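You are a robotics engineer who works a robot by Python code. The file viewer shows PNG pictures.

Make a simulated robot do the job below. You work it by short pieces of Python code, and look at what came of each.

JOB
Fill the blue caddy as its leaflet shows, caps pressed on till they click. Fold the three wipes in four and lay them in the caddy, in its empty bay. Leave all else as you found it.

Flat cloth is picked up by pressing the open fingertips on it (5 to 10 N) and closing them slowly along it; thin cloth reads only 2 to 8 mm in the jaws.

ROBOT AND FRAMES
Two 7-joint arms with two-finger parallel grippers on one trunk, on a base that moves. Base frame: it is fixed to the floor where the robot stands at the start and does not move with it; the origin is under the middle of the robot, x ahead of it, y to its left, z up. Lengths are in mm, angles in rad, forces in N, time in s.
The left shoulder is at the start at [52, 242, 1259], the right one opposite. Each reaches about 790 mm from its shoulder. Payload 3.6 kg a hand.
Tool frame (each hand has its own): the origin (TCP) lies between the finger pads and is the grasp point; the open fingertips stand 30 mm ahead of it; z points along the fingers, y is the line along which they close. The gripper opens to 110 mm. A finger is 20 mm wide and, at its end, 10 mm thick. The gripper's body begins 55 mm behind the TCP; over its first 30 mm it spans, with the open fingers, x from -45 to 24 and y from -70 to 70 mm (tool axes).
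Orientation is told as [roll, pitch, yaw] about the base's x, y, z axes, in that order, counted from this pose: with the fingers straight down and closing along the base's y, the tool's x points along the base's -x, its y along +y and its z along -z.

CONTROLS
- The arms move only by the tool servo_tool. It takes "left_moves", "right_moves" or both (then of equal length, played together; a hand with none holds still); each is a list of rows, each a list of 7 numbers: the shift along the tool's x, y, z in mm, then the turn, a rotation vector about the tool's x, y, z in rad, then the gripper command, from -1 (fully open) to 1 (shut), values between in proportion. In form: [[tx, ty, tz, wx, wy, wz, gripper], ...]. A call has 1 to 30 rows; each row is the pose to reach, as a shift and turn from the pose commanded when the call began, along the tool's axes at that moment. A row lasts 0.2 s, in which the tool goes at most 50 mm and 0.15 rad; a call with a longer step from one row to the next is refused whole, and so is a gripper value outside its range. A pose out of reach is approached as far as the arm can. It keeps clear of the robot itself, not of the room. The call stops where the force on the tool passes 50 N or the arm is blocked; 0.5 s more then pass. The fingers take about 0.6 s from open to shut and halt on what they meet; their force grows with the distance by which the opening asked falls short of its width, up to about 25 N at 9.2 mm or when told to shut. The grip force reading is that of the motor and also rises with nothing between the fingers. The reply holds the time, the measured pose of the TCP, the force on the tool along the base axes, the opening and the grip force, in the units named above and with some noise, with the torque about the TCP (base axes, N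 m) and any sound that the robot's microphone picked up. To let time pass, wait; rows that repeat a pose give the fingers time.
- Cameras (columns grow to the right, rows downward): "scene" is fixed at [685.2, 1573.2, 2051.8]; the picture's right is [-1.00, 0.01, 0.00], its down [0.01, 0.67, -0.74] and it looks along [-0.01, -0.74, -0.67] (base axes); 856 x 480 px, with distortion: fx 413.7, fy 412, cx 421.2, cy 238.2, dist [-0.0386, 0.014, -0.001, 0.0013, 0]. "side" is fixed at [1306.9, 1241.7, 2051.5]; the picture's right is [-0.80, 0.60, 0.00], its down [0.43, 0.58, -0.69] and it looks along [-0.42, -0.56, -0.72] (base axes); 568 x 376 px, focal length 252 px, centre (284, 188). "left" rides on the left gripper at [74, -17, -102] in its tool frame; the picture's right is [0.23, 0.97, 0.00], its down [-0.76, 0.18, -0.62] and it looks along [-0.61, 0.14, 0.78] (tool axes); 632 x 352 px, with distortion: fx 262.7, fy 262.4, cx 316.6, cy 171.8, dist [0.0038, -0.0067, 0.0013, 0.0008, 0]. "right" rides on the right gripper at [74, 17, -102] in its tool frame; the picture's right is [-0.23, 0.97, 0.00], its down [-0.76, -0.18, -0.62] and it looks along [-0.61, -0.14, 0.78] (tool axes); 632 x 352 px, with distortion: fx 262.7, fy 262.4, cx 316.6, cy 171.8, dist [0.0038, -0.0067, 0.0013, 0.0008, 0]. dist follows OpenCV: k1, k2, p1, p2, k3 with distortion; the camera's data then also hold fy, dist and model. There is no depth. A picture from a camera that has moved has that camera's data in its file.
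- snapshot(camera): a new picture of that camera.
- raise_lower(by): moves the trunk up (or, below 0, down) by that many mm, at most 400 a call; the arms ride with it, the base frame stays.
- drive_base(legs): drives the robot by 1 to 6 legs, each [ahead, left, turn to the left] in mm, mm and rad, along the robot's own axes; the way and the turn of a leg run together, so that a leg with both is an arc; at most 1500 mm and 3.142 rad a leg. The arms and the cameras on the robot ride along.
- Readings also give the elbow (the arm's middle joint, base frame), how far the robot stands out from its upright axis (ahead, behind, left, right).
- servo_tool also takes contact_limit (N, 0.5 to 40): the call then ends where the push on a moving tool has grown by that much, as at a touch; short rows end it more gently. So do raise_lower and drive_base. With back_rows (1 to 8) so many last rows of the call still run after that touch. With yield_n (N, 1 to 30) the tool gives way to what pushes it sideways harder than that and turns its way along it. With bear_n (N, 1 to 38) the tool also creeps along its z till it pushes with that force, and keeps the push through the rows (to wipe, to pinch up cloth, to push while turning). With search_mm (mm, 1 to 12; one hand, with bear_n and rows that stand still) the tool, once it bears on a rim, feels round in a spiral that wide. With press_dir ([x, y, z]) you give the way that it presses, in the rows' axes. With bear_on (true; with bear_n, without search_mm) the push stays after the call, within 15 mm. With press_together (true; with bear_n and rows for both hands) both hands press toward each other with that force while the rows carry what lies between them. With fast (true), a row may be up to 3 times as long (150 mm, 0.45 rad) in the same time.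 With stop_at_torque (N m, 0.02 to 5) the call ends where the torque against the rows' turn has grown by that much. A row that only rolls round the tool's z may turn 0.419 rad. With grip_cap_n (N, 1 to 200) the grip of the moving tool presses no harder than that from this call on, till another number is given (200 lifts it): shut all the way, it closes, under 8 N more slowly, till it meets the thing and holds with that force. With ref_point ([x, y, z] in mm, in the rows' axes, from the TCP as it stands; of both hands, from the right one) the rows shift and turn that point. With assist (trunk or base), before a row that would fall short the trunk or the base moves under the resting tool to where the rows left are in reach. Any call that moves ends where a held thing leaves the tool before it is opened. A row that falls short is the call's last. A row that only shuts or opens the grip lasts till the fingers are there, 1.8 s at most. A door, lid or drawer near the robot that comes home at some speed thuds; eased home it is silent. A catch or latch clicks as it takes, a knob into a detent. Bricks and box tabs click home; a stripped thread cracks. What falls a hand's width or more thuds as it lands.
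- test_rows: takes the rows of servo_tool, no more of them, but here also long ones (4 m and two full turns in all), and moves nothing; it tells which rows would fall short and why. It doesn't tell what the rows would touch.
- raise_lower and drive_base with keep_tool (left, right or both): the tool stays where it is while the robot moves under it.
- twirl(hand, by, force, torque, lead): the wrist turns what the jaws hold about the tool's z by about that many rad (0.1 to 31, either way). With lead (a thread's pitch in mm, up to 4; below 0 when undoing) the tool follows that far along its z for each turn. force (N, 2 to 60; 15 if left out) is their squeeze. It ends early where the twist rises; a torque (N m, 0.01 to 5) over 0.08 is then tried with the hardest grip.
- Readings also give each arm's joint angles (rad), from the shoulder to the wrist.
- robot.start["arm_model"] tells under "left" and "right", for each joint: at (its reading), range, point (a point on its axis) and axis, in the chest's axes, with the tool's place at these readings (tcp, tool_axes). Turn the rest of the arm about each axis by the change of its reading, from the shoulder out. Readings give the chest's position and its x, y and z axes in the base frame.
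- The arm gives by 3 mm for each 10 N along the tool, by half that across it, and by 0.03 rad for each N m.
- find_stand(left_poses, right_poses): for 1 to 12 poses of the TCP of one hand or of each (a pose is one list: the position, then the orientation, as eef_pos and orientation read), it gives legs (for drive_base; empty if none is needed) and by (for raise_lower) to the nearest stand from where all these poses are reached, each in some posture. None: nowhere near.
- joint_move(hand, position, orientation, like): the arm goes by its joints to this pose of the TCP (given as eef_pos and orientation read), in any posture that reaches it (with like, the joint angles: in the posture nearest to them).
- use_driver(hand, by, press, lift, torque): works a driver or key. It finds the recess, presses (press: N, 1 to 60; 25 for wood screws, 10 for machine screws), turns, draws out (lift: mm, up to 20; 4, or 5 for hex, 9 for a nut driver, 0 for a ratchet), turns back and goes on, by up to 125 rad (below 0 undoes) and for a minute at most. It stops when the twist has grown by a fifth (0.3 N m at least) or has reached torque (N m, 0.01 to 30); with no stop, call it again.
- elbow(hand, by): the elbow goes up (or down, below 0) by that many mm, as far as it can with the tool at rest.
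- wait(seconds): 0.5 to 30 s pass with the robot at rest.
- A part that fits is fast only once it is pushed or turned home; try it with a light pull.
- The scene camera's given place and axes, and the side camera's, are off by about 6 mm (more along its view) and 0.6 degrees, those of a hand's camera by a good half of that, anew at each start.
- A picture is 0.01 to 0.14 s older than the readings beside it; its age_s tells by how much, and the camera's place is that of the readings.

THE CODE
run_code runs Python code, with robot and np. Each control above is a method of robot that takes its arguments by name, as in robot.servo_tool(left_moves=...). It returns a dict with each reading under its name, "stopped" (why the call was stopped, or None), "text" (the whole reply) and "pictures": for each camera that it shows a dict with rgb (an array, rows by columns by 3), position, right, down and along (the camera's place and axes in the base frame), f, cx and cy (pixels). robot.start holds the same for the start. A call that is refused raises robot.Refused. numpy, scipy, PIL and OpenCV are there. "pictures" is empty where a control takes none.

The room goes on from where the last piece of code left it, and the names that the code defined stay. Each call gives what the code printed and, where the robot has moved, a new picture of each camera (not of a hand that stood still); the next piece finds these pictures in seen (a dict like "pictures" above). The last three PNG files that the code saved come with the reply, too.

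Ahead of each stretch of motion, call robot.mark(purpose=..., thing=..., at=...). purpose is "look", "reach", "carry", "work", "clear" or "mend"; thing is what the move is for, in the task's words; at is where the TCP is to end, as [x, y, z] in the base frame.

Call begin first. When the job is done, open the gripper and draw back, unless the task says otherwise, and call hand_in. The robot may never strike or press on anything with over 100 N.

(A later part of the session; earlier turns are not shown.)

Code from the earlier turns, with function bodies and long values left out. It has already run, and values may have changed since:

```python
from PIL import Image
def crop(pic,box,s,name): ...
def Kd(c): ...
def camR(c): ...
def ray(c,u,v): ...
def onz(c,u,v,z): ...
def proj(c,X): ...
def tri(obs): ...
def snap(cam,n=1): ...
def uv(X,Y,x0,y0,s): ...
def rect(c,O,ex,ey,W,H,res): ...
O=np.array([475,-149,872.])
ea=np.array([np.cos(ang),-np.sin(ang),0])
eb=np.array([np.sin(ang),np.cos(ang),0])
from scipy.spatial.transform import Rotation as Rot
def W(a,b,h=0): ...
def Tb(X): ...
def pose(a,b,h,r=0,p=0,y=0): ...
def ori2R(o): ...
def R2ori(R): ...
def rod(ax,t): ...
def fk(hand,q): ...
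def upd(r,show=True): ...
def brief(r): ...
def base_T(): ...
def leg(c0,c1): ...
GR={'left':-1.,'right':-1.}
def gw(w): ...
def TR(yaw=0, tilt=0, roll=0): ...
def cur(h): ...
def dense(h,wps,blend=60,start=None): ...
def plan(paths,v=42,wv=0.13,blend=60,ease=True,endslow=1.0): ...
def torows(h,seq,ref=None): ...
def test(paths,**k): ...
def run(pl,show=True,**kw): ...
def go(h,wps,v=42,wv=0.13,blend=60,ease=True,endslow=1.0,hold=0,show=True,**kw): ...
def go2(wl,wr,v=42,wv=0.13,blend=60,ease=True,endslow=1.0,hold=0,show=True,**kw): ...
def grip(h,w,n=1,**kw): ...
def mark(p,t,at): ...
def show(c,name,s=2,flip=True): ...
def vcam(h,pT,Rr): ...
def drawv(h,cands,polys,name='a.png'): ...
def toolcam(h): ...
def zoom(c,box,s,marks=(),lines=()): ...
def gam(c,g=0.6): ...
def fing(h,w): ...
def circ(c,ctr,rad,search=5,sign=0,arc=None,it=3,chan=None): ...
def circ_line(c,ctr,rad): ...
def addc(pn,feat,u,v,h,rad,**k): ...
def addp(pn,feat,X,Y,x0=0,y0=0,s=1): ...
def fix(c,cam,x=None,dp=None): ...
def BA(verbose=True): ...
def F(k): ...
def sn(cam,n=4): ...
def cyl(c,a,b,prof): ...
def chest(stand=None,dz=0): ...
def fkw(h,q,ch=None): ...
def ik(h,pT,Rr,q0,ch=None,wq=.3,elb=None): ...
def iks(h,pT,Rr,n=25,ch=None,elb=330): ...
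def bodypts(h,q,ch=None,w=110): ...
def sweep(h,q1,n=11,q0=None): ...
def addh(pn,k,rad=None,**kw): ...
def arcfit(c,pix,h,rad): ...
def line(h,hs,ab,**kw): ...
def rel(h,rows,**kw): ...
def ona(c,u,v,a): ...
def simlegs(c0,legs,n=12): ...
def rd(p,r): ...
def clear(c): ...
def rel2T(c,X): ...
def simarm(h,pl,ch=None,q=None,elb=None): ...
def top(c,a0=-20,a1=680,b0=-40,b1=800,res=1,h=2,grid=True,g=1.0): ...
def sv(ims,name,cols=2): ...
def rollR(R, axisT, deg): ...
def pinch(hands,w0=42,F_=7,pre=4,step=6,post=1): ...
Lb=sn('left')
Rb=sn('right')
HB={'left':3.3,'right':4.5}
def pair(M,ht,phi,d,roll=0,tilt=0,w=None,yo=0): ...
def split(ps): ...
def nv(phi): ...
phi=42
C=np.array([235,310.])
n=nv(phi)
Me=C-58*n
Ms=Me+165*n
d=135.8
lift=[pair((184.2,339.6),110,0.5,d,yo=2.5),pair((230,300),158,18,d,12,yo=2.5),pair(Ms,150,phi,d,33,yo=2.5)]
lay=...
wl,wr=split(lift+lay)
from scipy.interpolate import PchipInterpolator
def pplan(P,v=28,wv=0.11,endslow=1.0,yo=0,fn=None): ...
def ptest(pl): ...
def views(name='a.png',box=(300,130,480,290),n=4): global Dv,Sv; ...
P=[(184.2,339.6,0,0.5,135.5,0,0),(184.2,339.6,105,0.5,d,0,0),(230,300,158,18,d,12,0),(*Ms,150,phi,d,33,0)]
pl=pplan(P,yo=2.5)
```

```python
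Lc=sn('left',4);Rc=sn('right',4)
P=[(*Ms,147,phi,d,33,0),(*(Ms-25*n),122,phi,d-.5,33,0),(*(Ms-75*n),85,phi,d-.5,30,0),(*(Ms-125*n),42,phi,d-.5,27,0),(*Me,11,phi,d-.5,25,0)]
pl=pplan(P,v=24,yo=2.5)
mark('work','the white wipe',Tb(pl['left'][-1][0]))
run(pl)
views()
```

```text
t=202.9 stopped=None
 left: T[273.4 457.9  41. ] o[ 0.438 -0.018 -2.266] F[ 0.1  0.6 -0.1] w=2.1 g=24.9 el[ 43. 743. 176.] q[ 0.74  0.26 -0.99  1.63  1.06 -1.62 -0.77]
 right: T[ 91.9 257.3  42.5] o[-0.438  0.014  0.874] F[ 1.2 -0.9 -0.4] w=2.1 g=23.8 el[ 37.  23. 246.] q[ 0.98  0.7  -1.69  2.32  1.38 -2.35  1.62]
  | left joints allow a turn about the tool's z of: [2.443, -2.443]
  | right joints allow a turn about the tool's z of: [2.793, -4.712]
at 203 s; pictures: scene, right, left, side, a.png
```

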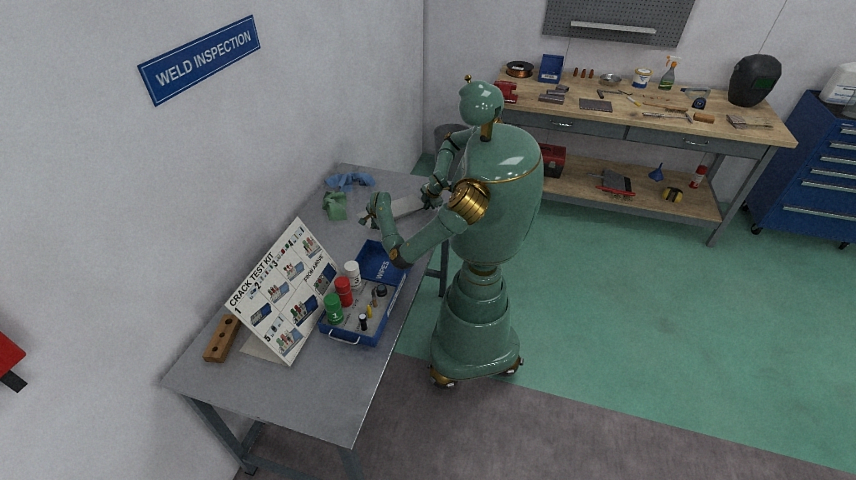

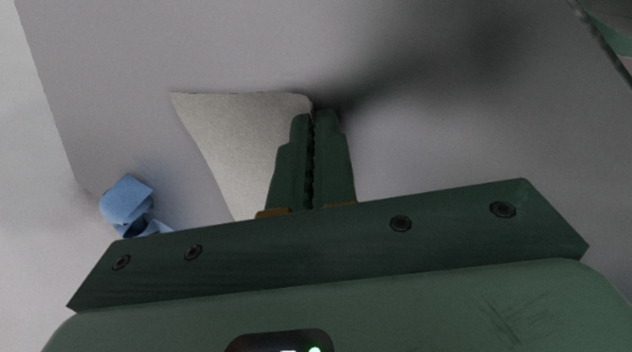

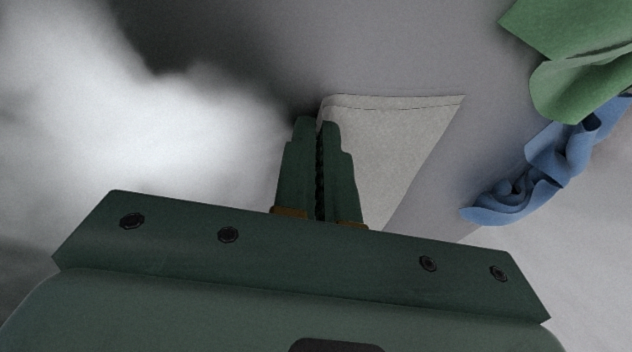

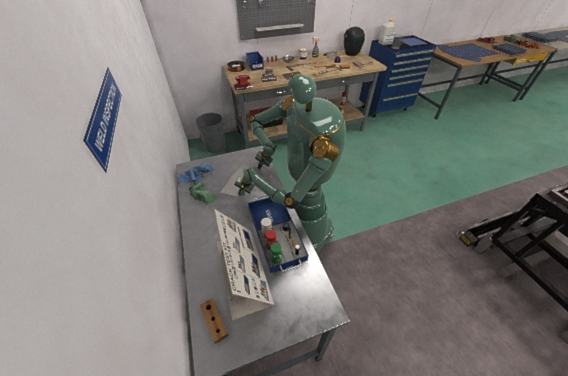

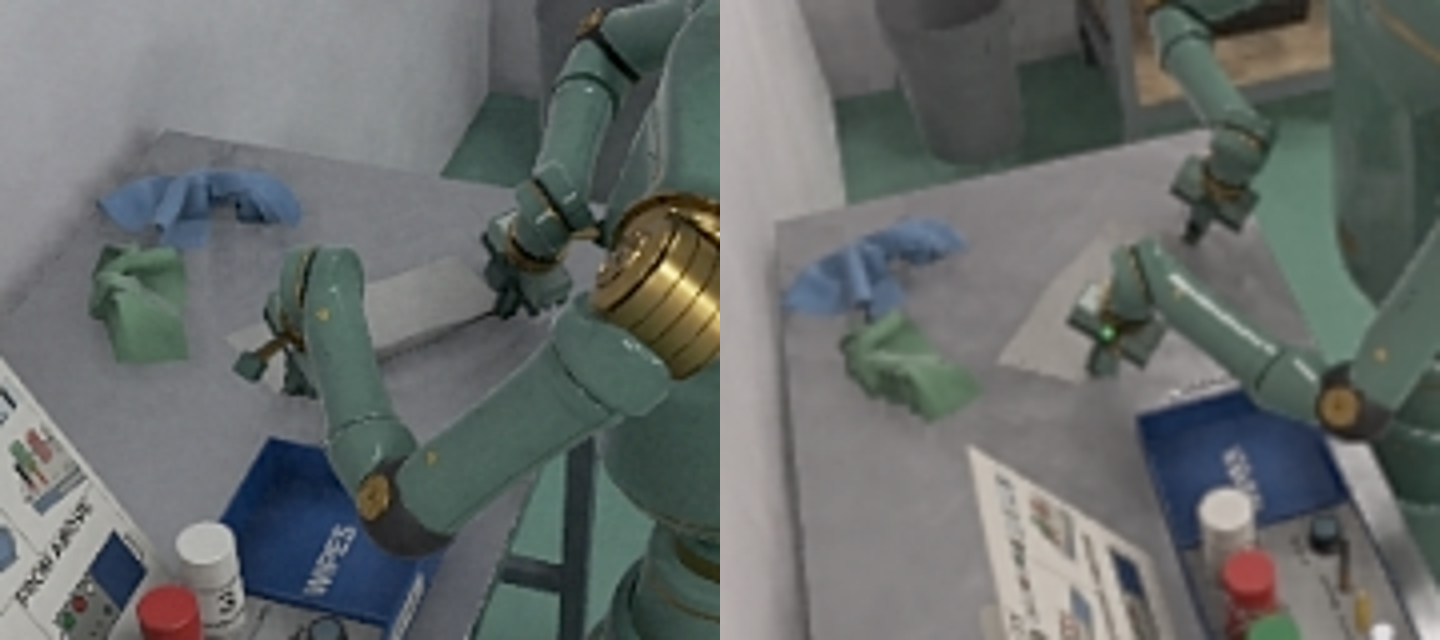

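```python
Ld=sn('left',4)
def grip2(w,**kw):
    GR['left']=GR['right']=gw(w);return upd(robot.servo_tool(left_moves=[[0,0,0,0,0,0,gw(w)]],right_moves=[[0,0,0,0,0,0,gw(w)]],**kw))
def withgrip(pl,w1,t0=.3,t1=.8):
    for h in pl:
        n=len(pl[h]);g0=GR[h];g1=gw(w1)
        pl[h]=[(p,R_,float(g0+(g1-g0)*np.clip(((i+1)/n-t0)/(t1-t0),0,1))) for i,(p,R_,g) in enumerate(pl[h])]
    return pl
mark('clear','the white wipe',(190,350,95))
grip2(17)
P=[(*Me,11,phi,d,25,0),(*(Me-16*n),45,phi,d,22,0),(*(C-20*n),75,0,115,8,3),(*C,60,phi-90,62,0,6)]
pl=withgrip(pplan(P,v=40,wv=.135),42)
if ptest(pl): run(pl)
La=sn('left');Ra=sn('right');views('b.png')
sv([top(La,b0=60,b1=560,a1=480,h=3),top(Ra,b0=60,b1=560,a1=480,h=3),top(Dv,b0=60,b1=560,a1=480,h=3)],'a.png',3)
```

```text
t=203.8 stopped=None
 left: T[273.4 457.6  41.1] o[ 0.436 -0.017 -2.266] F[ 0.4  0.8 -0.3] w=17.0 g=0.1 el[ 43. 743. 176.] q[ 0.75  0.26 -0.99  1.63  1.06 -1.62 -0.77]
 right: T[ 92.3 257.1  42.1] o[-0.438  0.014  0.874] F[ 1.  -0.9 -0.1] w=17.0 g=0.0 el[ 36.  23. 246.] q[ 0.98  0.7  -1.69  2.32  1.37 -2.35  1.62]
  | left joints allow a turn about the tool's z of: [2.443, -2.443]
  | right joints allow a turn about the tool's z of: [2.793, -4.712]
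15 rows: every row is in reach
t=207.4 stopped=None
 left: T[187.  354.2  92.9] o[ 0.   -0.11 -0.73] F[0.6 0.6 0.1] w=42.0 g=0.1 el[ 78. 633. 211.] q[ 0.92 -0.09 -1.15  1.52  1.51 -2.26  1.38]
 right: T[283.2 266.8  94.7] o[ 2.000e-03 -1.050e-01  2.411e+00] F[0.2 0.2 0.2] w=42.4 g=0.1 el[ 86.  55. 286.] q[ 1.16  0.58 -1.22  1.51  1.9  -1.96 -0.92]
  | left joints allow a turn about the tool's z of: [4.363, -1.571]
  | right joints allow a turn about the tool's z of: [4.014, -2.094]
at 207 s; pictures: scene, right, left, side, b.png, a.png
```

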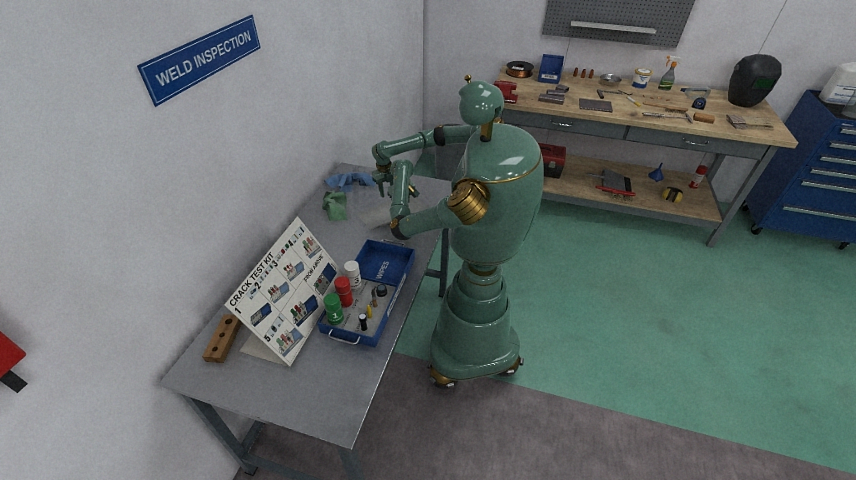

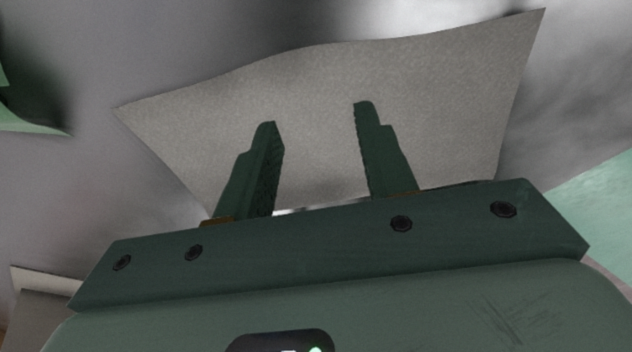

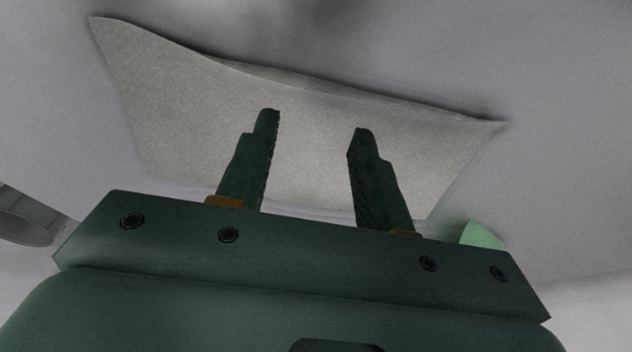

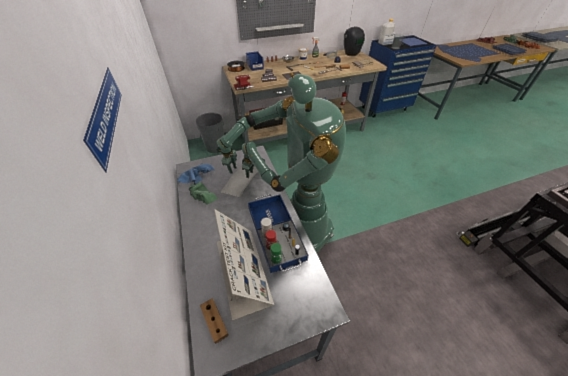

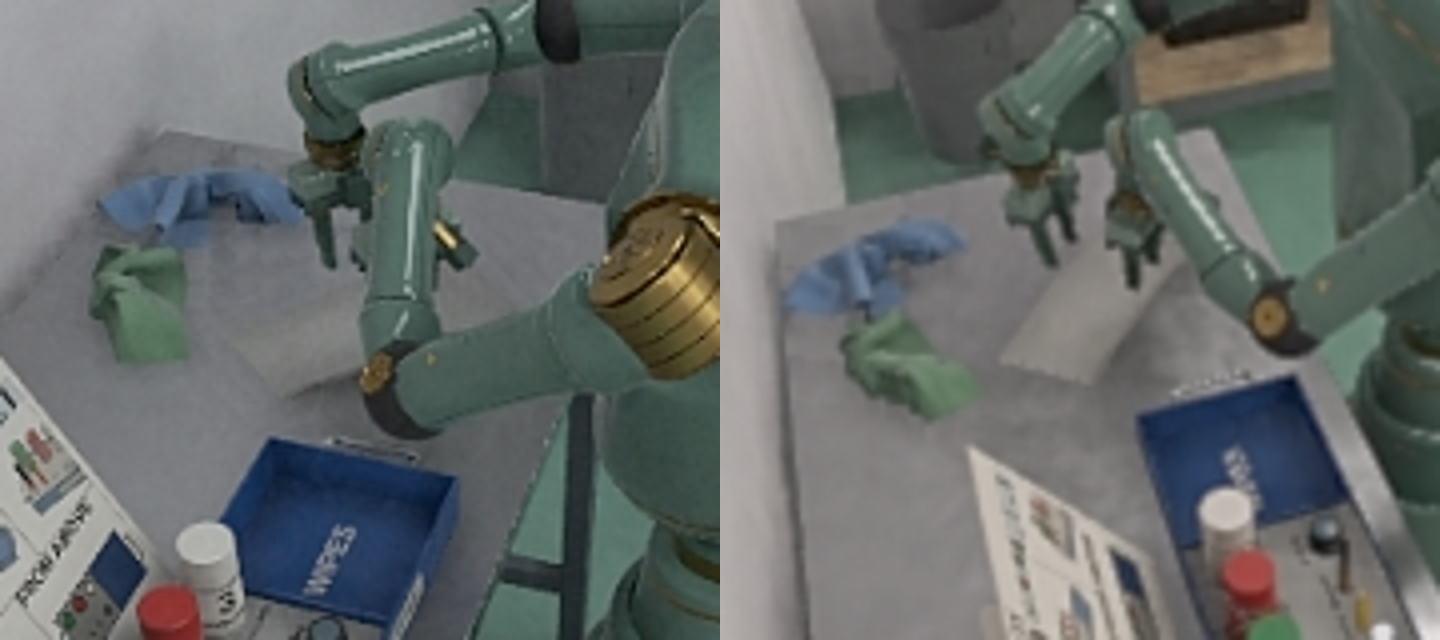

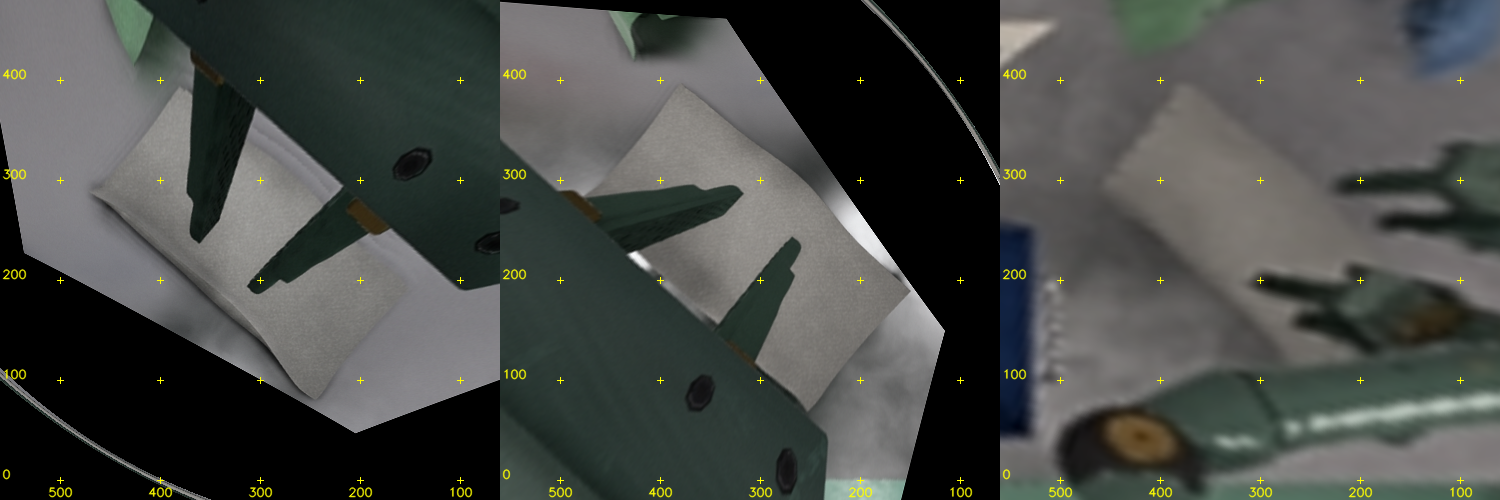

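```python
La=sn('left',8);Ra=sn('right',8);Sv=sn('scene',10)
def contrast(c,lo=60,hi=200):
    d=dict(c);d['rgb']=np.clip((c['rgb'].astype(float)-lo)/(hi-lo)*255,0,255).astype(np.uint8);return d
sv([zoom(contrast(La),(70,0,530,230),3),zoom(contrast(Ra),(100,0,560,230),3)],'a.png',1)
Image.fromarray(zoom(contrast(Sv,50,170),(345,185,435,245),12)).save('b.png')
```

```text
at 207 s; pictures: a.png, b.png
```

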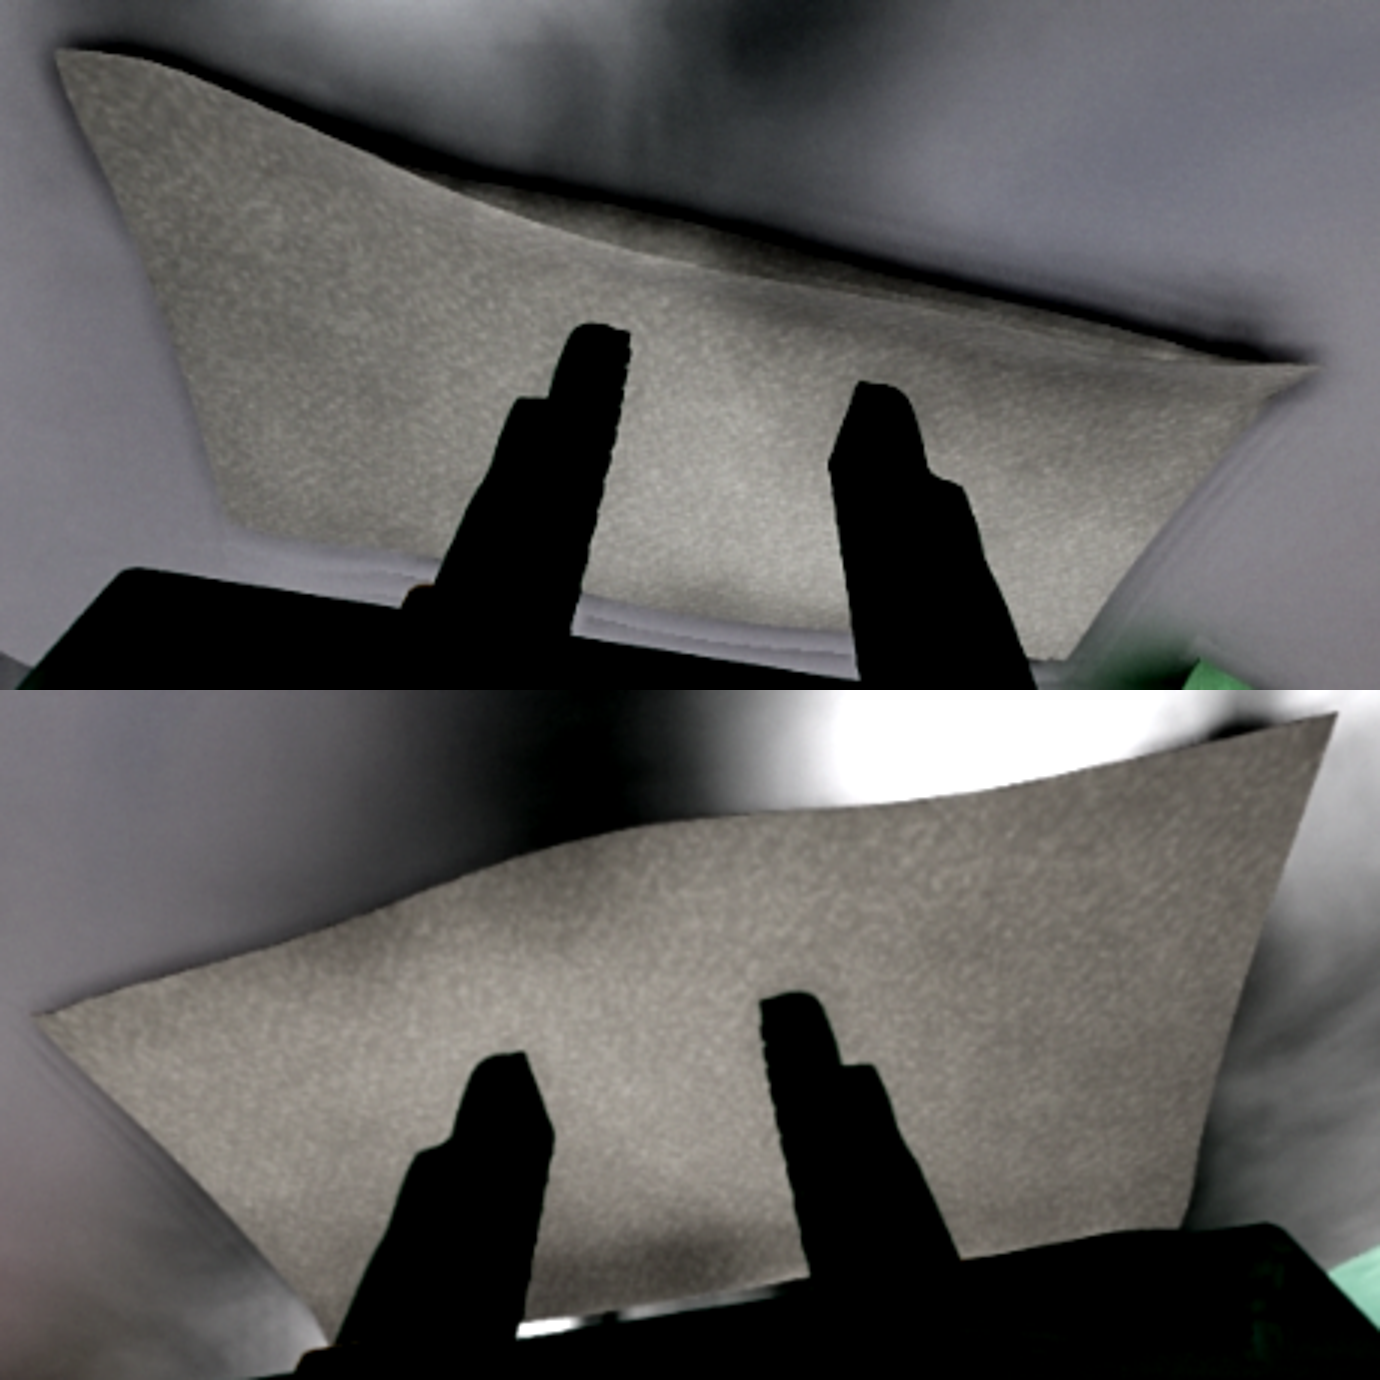

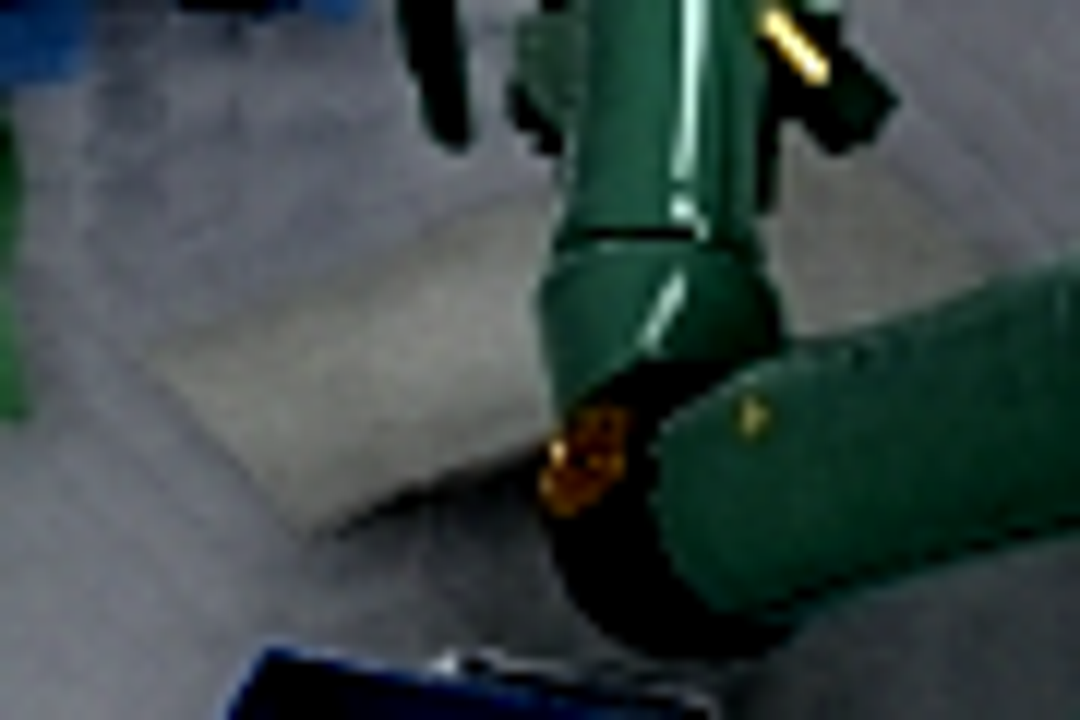

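```python
M2=np.array([236.5,310.4]);ph2=-49.5;u2=np.array([np.sin(np.radians(ph2)),np.cos(np.radians(ph2))])
P=[(*C,60,phi-90,62,0,6),(*(M2-6*u2),22,ph2,55,0,5),(*M2,5,ph2,61,0,3)]
pl=pplan(P,v=22)
if ptest(pl):
    mark('reach','the white wipe',Tb(pl['left'][-1][0]))
    run(pl)
    La=sn('left');Ra=sn('right')
    mark('work','the white wipe',Tb(pl['left'][-1][0])-[0,0,4])
    r=pinch(['left','right'],pre=2,step=7,post=0)
    Lb=sn('left');Rb=sn('right')
    sv([zoom(gam(x),(170,40,470,220),2) for x in(La,Ra,Lb,Rb)],'a.png')
```

```text
5 rows: every row is in reach
t=208.9 stopped=None
 left: T[188.2 350.8  38.5] o[-0.002 -0.054 -0.708] F[0.3 0.2 0. ] w=42.0 g=0.1 el[ 65. 621. 199.] q[ 0.86 -0.12 -1.18  1.35  1.37 -2.11  1.23]
 right: T[283.9 269.4  39. ] o[-0.005 -0.054  2.433] F[ 0.2 -0.2  0.2] w=42.4 g=0.1 el[ 78.  68. 258.] q[ 1.06  0.53 -1.22  1.44  1.7  -1.84 -1.03]
  | left joints allow a turn about the tool's z of: [4.189, -1.745]
  | right joints allow a turn about the tool's z of: [4.014, -1.92]
t=220.8 stopped=None
 left: T[188.2 350.3  33.9] o[ 0.002 -0.052 -0.708] F[ 0.8 -0.6  4.8] w=8.6 g=3.3 el[ 63. 619. 198.] q[ 0.86 -0.13 -1.18  1.33  1.35 -2.09  1.22]
 right: T[283.7 270.7  36.2] o[-0.005 -0.051  2.432] F[ 0.3 -0.6  7.8] w=2.1 g=21.0 el[ 78.  70. 256.] q[ 1.05  0.53 -1.22  1.44  1.68 -1.83 -1.03]
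  | left joints allow a turn about the tool's z of: [4.189, -1.92]
  | right joints allow a turn about the tool's z of: [4.014, -1.92]
at 221 s; pictures: scene, right, left, side, a.png
```

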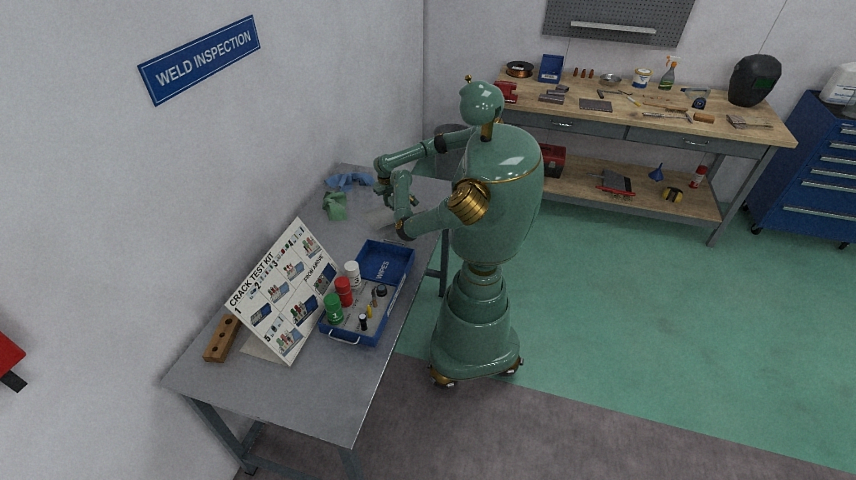

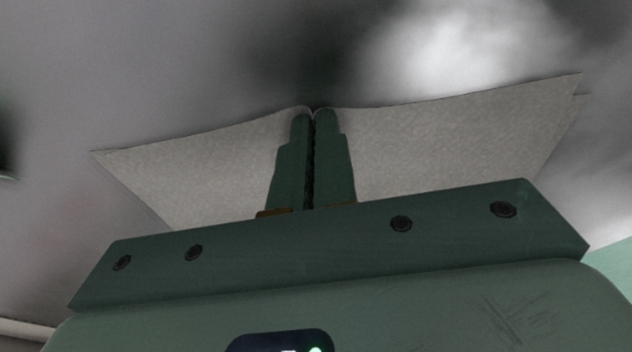

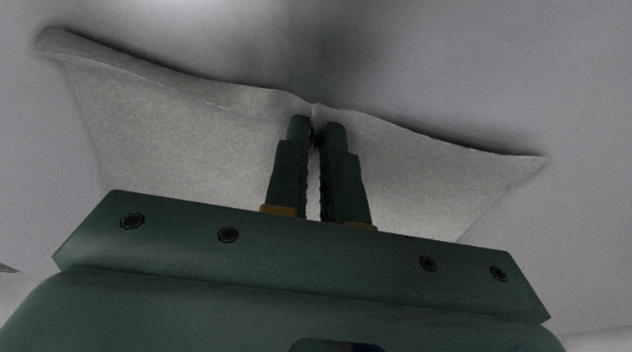

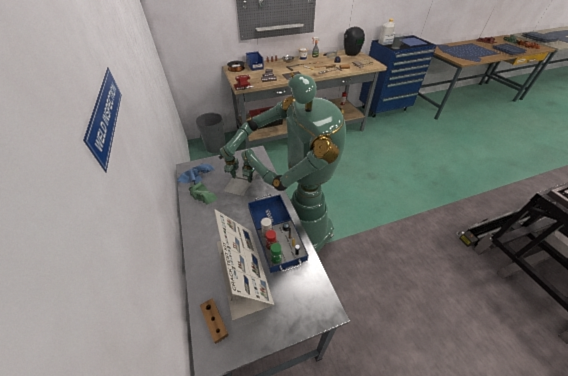

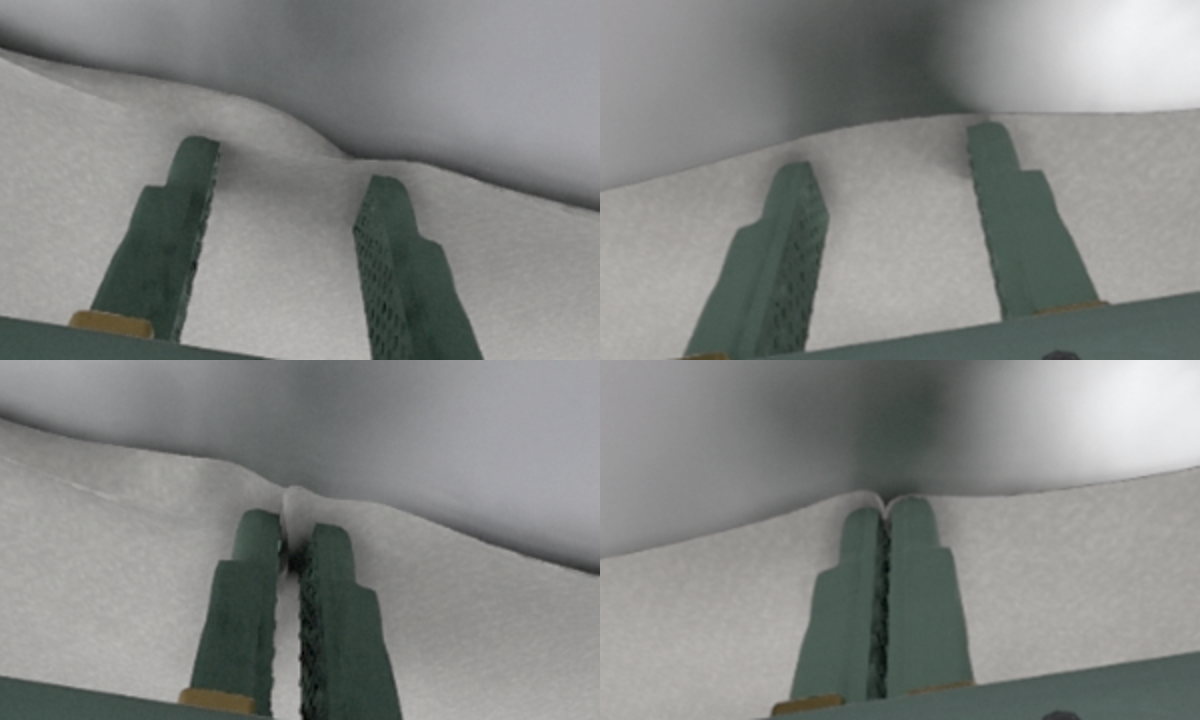

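```python
r=grip2(0)
Lb=sn('left',8);Rb=sn('right',8)
sv([zoom(gam(Lb),(250,70,390,170),5),zoom(gam(Rb),(250,70,390,170),5),zoom(gam(Rb),(60,110,200,210),5),zoom(gam(Rb),(480,50,620,150),5)],'a.png')
sv([top(Lb,b0=60,b1=560,a1=480,h=3),top(Rb,b0=60,b1=560,a1=480,h=3)],'b.png',3)
```

```text
t=221.1 stopped=None
 left: T[188.3 350.3  33.9] o[ 0.    -0.052 -0.708] F[ 0.7 -0.6  5.4] w=8.6 g=4.3 el[ 63. 619. 198.] q[ 0.86 -0.13 -1.18  1.33  1.35 -2.09  1.22]
 right: T[283.7 270.7  36.2] o[-0.005 -0.051  2.432] F[ 0.4 -0.5  6.8] w=2.1 g=19.8 el[ 78.  70. 256.] q[ 1.05  0.53 -1.22  1.44  1.68 -1.83 -1.03]
  | left joints allow a turn about the tool's z of: [4.189, -1.92]
  | right joints allow a turn about the tool's z of: [4.014, -1.92]
at 221 s; pictures: scene, side, a.png, b.png
```

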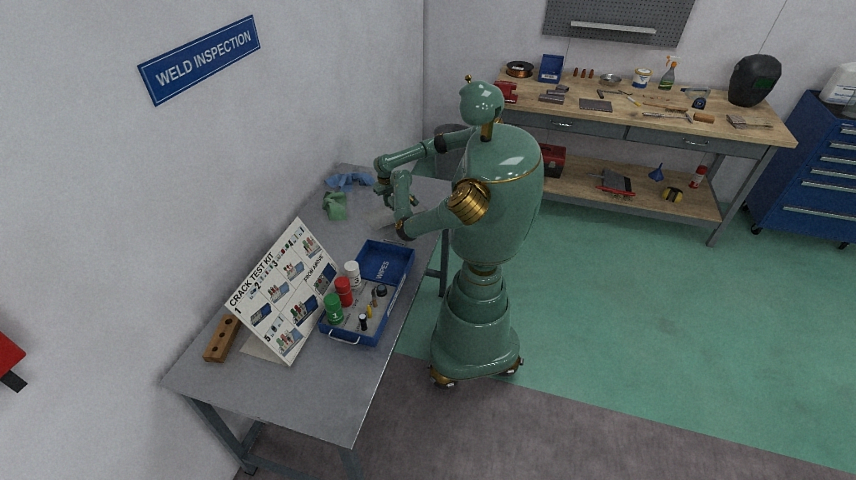

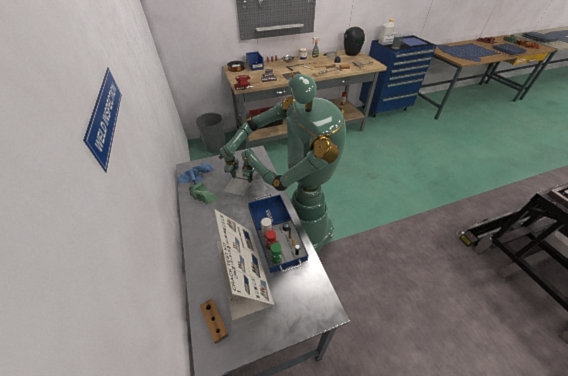

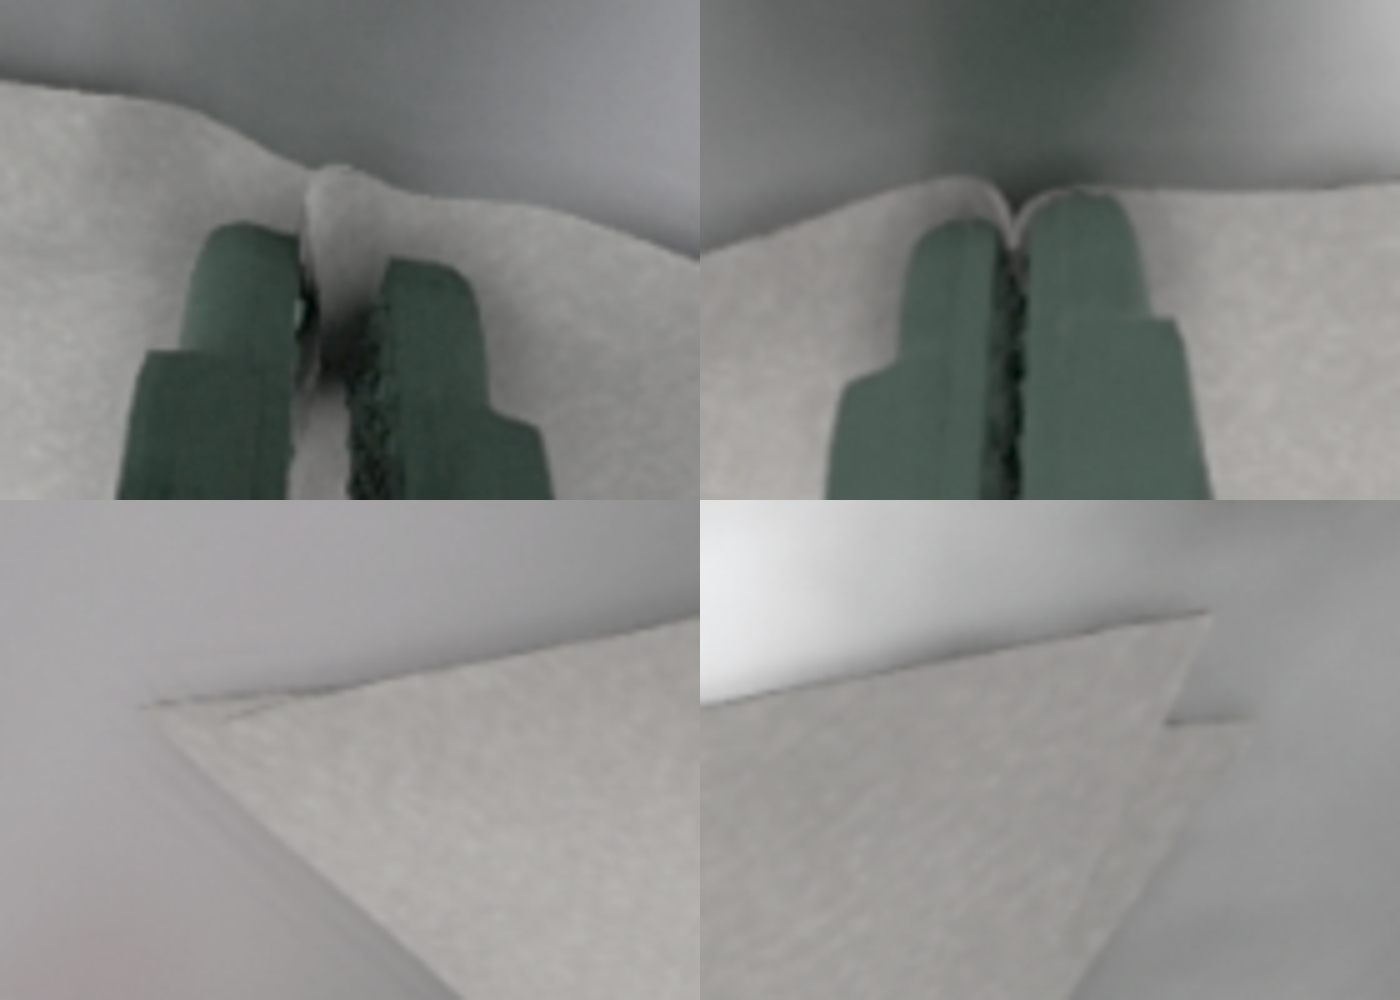

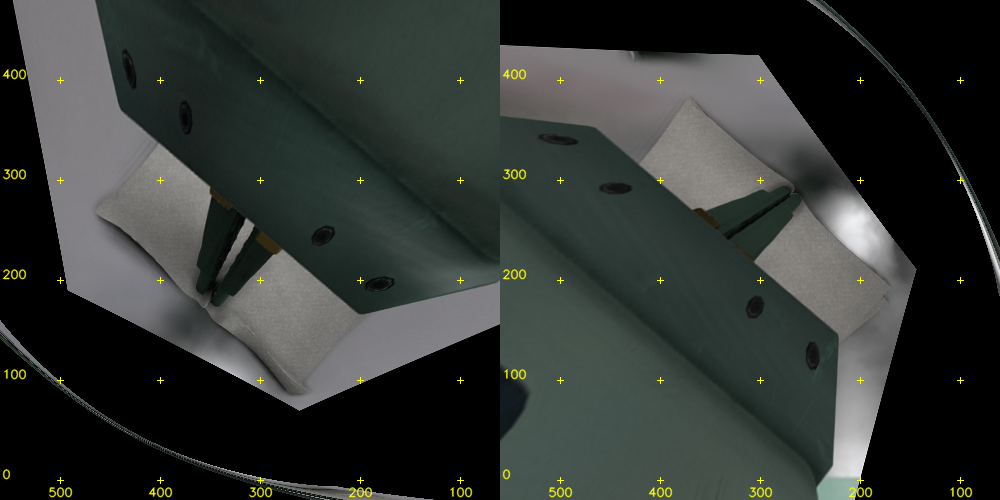

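```python
P=[(236,310.5,0,ph2,61.7,0,3),(236,310.5,60,ph2,61.7,0,3)]
pl=pplan(P,v=18)
mark('work','the white wipe',Tb(pl['left'][-1][0]))
run(pl)
Lb=sn('left',6);Rb=sn('right',6);views('b.png')
sv([zoom(gam(Lb),(70,0,560,230),2),zoom(gam(Rb),(70,0,560,230),2)],'a.png',1)
```

```text
t=222.7 stopped=None
 left: T[188.3 351.5  90.6] o[ 0.002 -0.052 -0.709] F[ 1.5 -0.9  0. ] w=5.5 g=24.9 el[ 81. 622. 217.] q[ 0.94 -0.12 -1.16  1.44  1.57 -2.3   1.4 ]
 right: T[284.6 268.9  90.7] o[ 2.000e-03 -5.900e-02  2.432e+00] F[-1.3  1.5 -0.1] w=2.1 g=20.1 el[ 88.  58. 284.] q[ 1.16  0.57 -1.23  1.52  1.84 -1.96 -0.92]
  | left joints allow a turn about the tool's z of: [4.363, -1.571]
  | right joints allow a turn about the tool's z of: [4.014, -2.094]
at 223 s; pictures: scene, right, left, side, b.png, a.png
```

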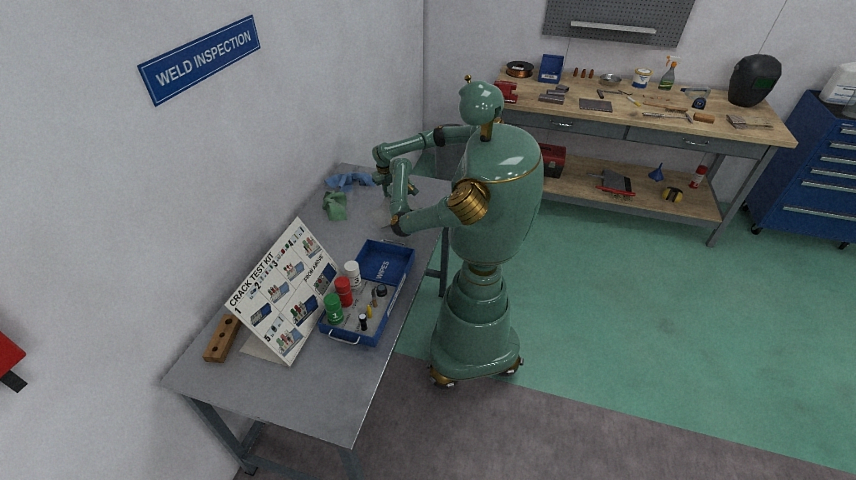

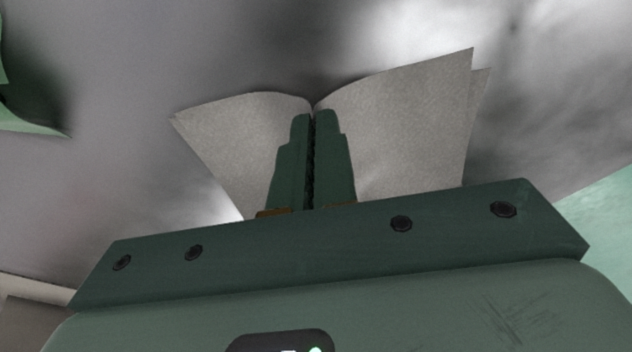

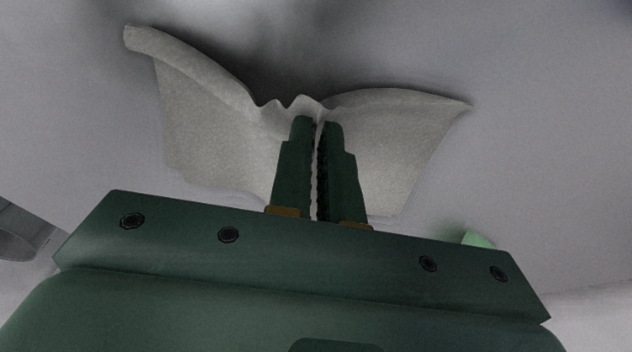

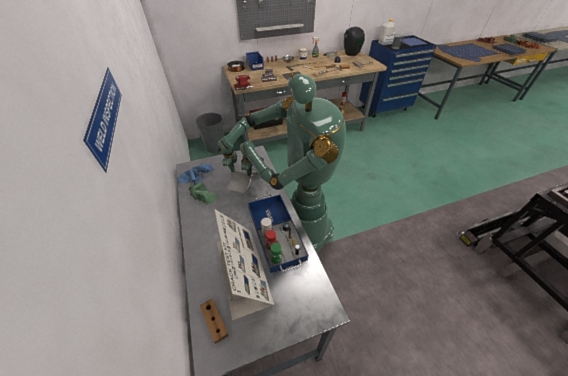

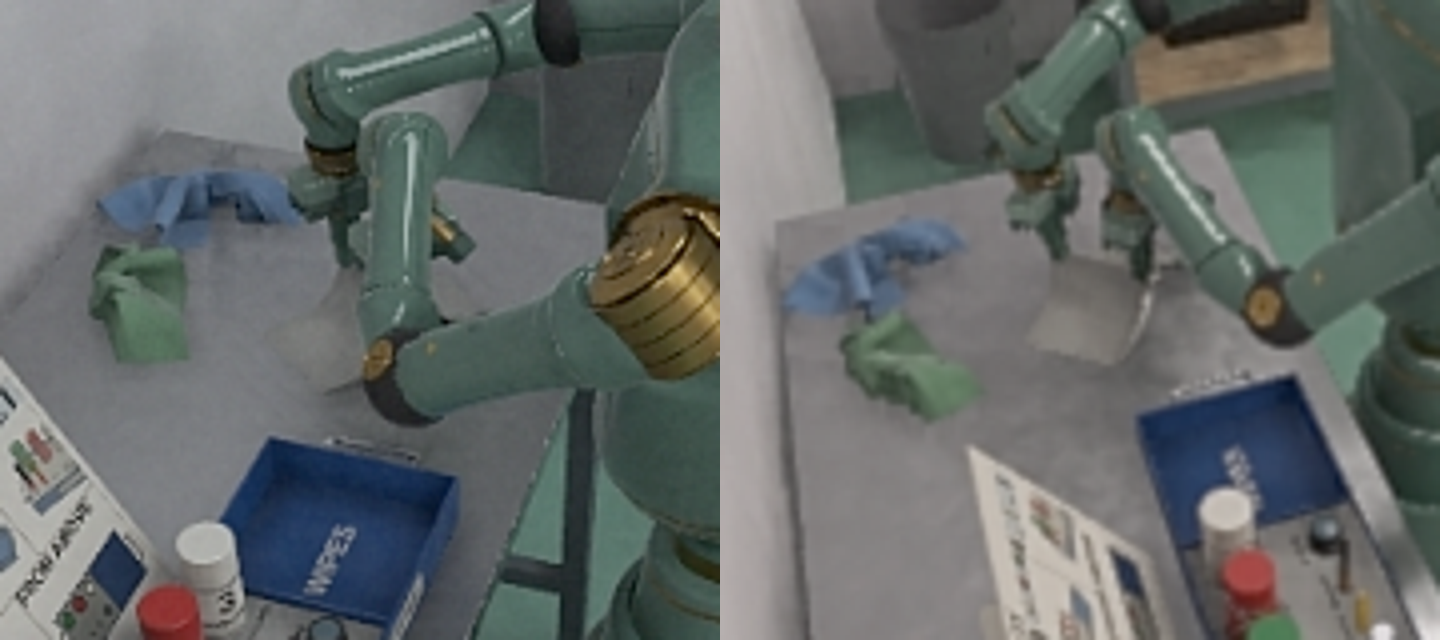

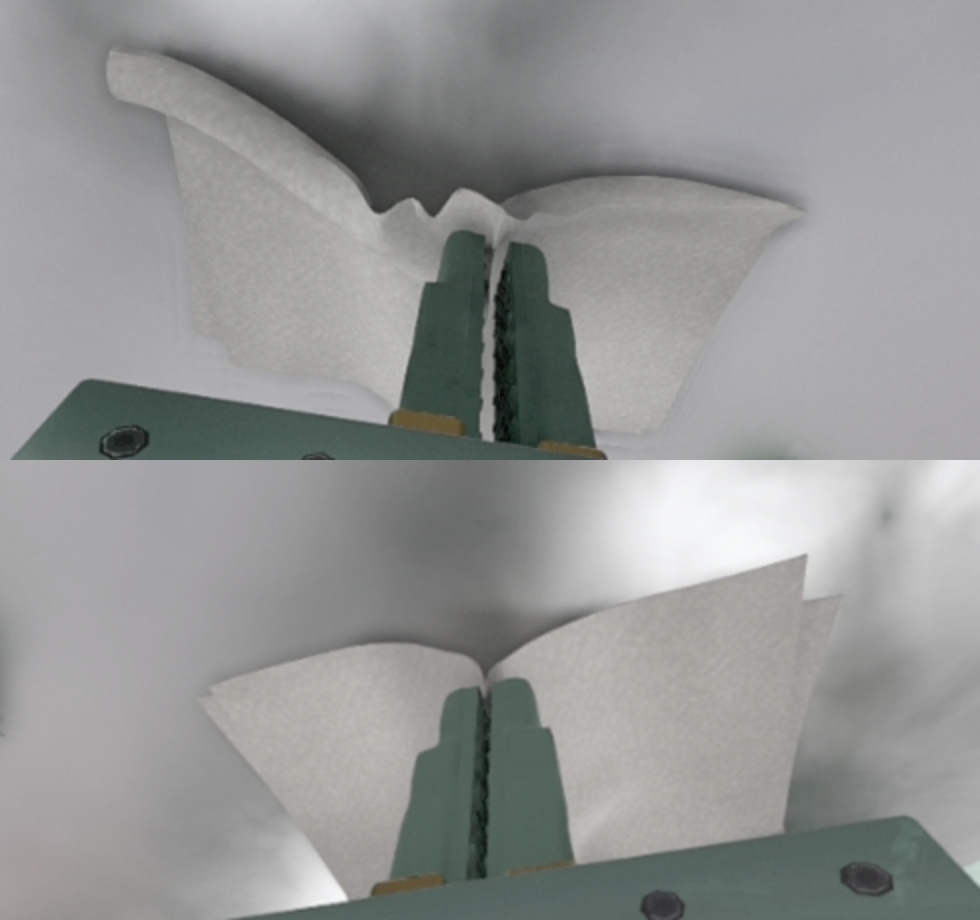

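```python
d2=61.2
P=[(236,310.5,57,ph2,61.7,0,3),(236,312,160,ph2,d2,0,3),(225,400,208,-32,d2,0,3),(200,600,212,-5,d2,0,3),(195,669,205,0,d2,0,3),(200,669,172,0,d2,0,3)]
pl=pplan(P,v=30)
P2=[(200,669,172,0,d2,0,3),(238,669,150,0,d2,0,3),(215,669,122,0,d2,3,3),(175,669,88,0,d2,6,3),(130,669,46,0,d2,9,3),(96,669,13,0,d2,10,3)]
pl2=pplan(P2,v=22)
if ptest({h:pl[h]+pl2[h] for h in pl}):
    mark('carry','the white wipe',Tb(pl['left'][-1][0]))
    run(pl)
    Lb=sn('left',4);Rb=sn('right',4);views('b.png',(310,170,490,330))
    sv([zoom(gam(Lb),(70,0,560,230),2),zoom(gam(Rb),(70,0,560,230),2)],'a.png',1)
```

```text
34 rows: every row is in reach
t=227.2 stopped=None
 left: T[200.1 733.1 204.4] o[ 0.    -0.058 -1.574] F[ 0.  -2.1 -0.1] w=5.0 g=23.0 el[  3. 938. 311.] q[ 1.    1.   -0.8   2.05  2.25 -2.34  0.18]
 right: T[198.6 607.  205.2] o[-0.005 -0.051  1.578] F[0.5 2.8 0.4] w=2.1 g=20.2 el[134. 315. 399.] q[ 1.62 -0.27 -1.58  1.18  2.11 -1.82  0.44]
  | left joints allow a turn about the tool's z of: [3.491, -2.967]
  | right joints allow a turn about the tool's z of: [2.967, -3.665]
at 228 s; pictures: scene, right, left, side, b.png, a.png
```

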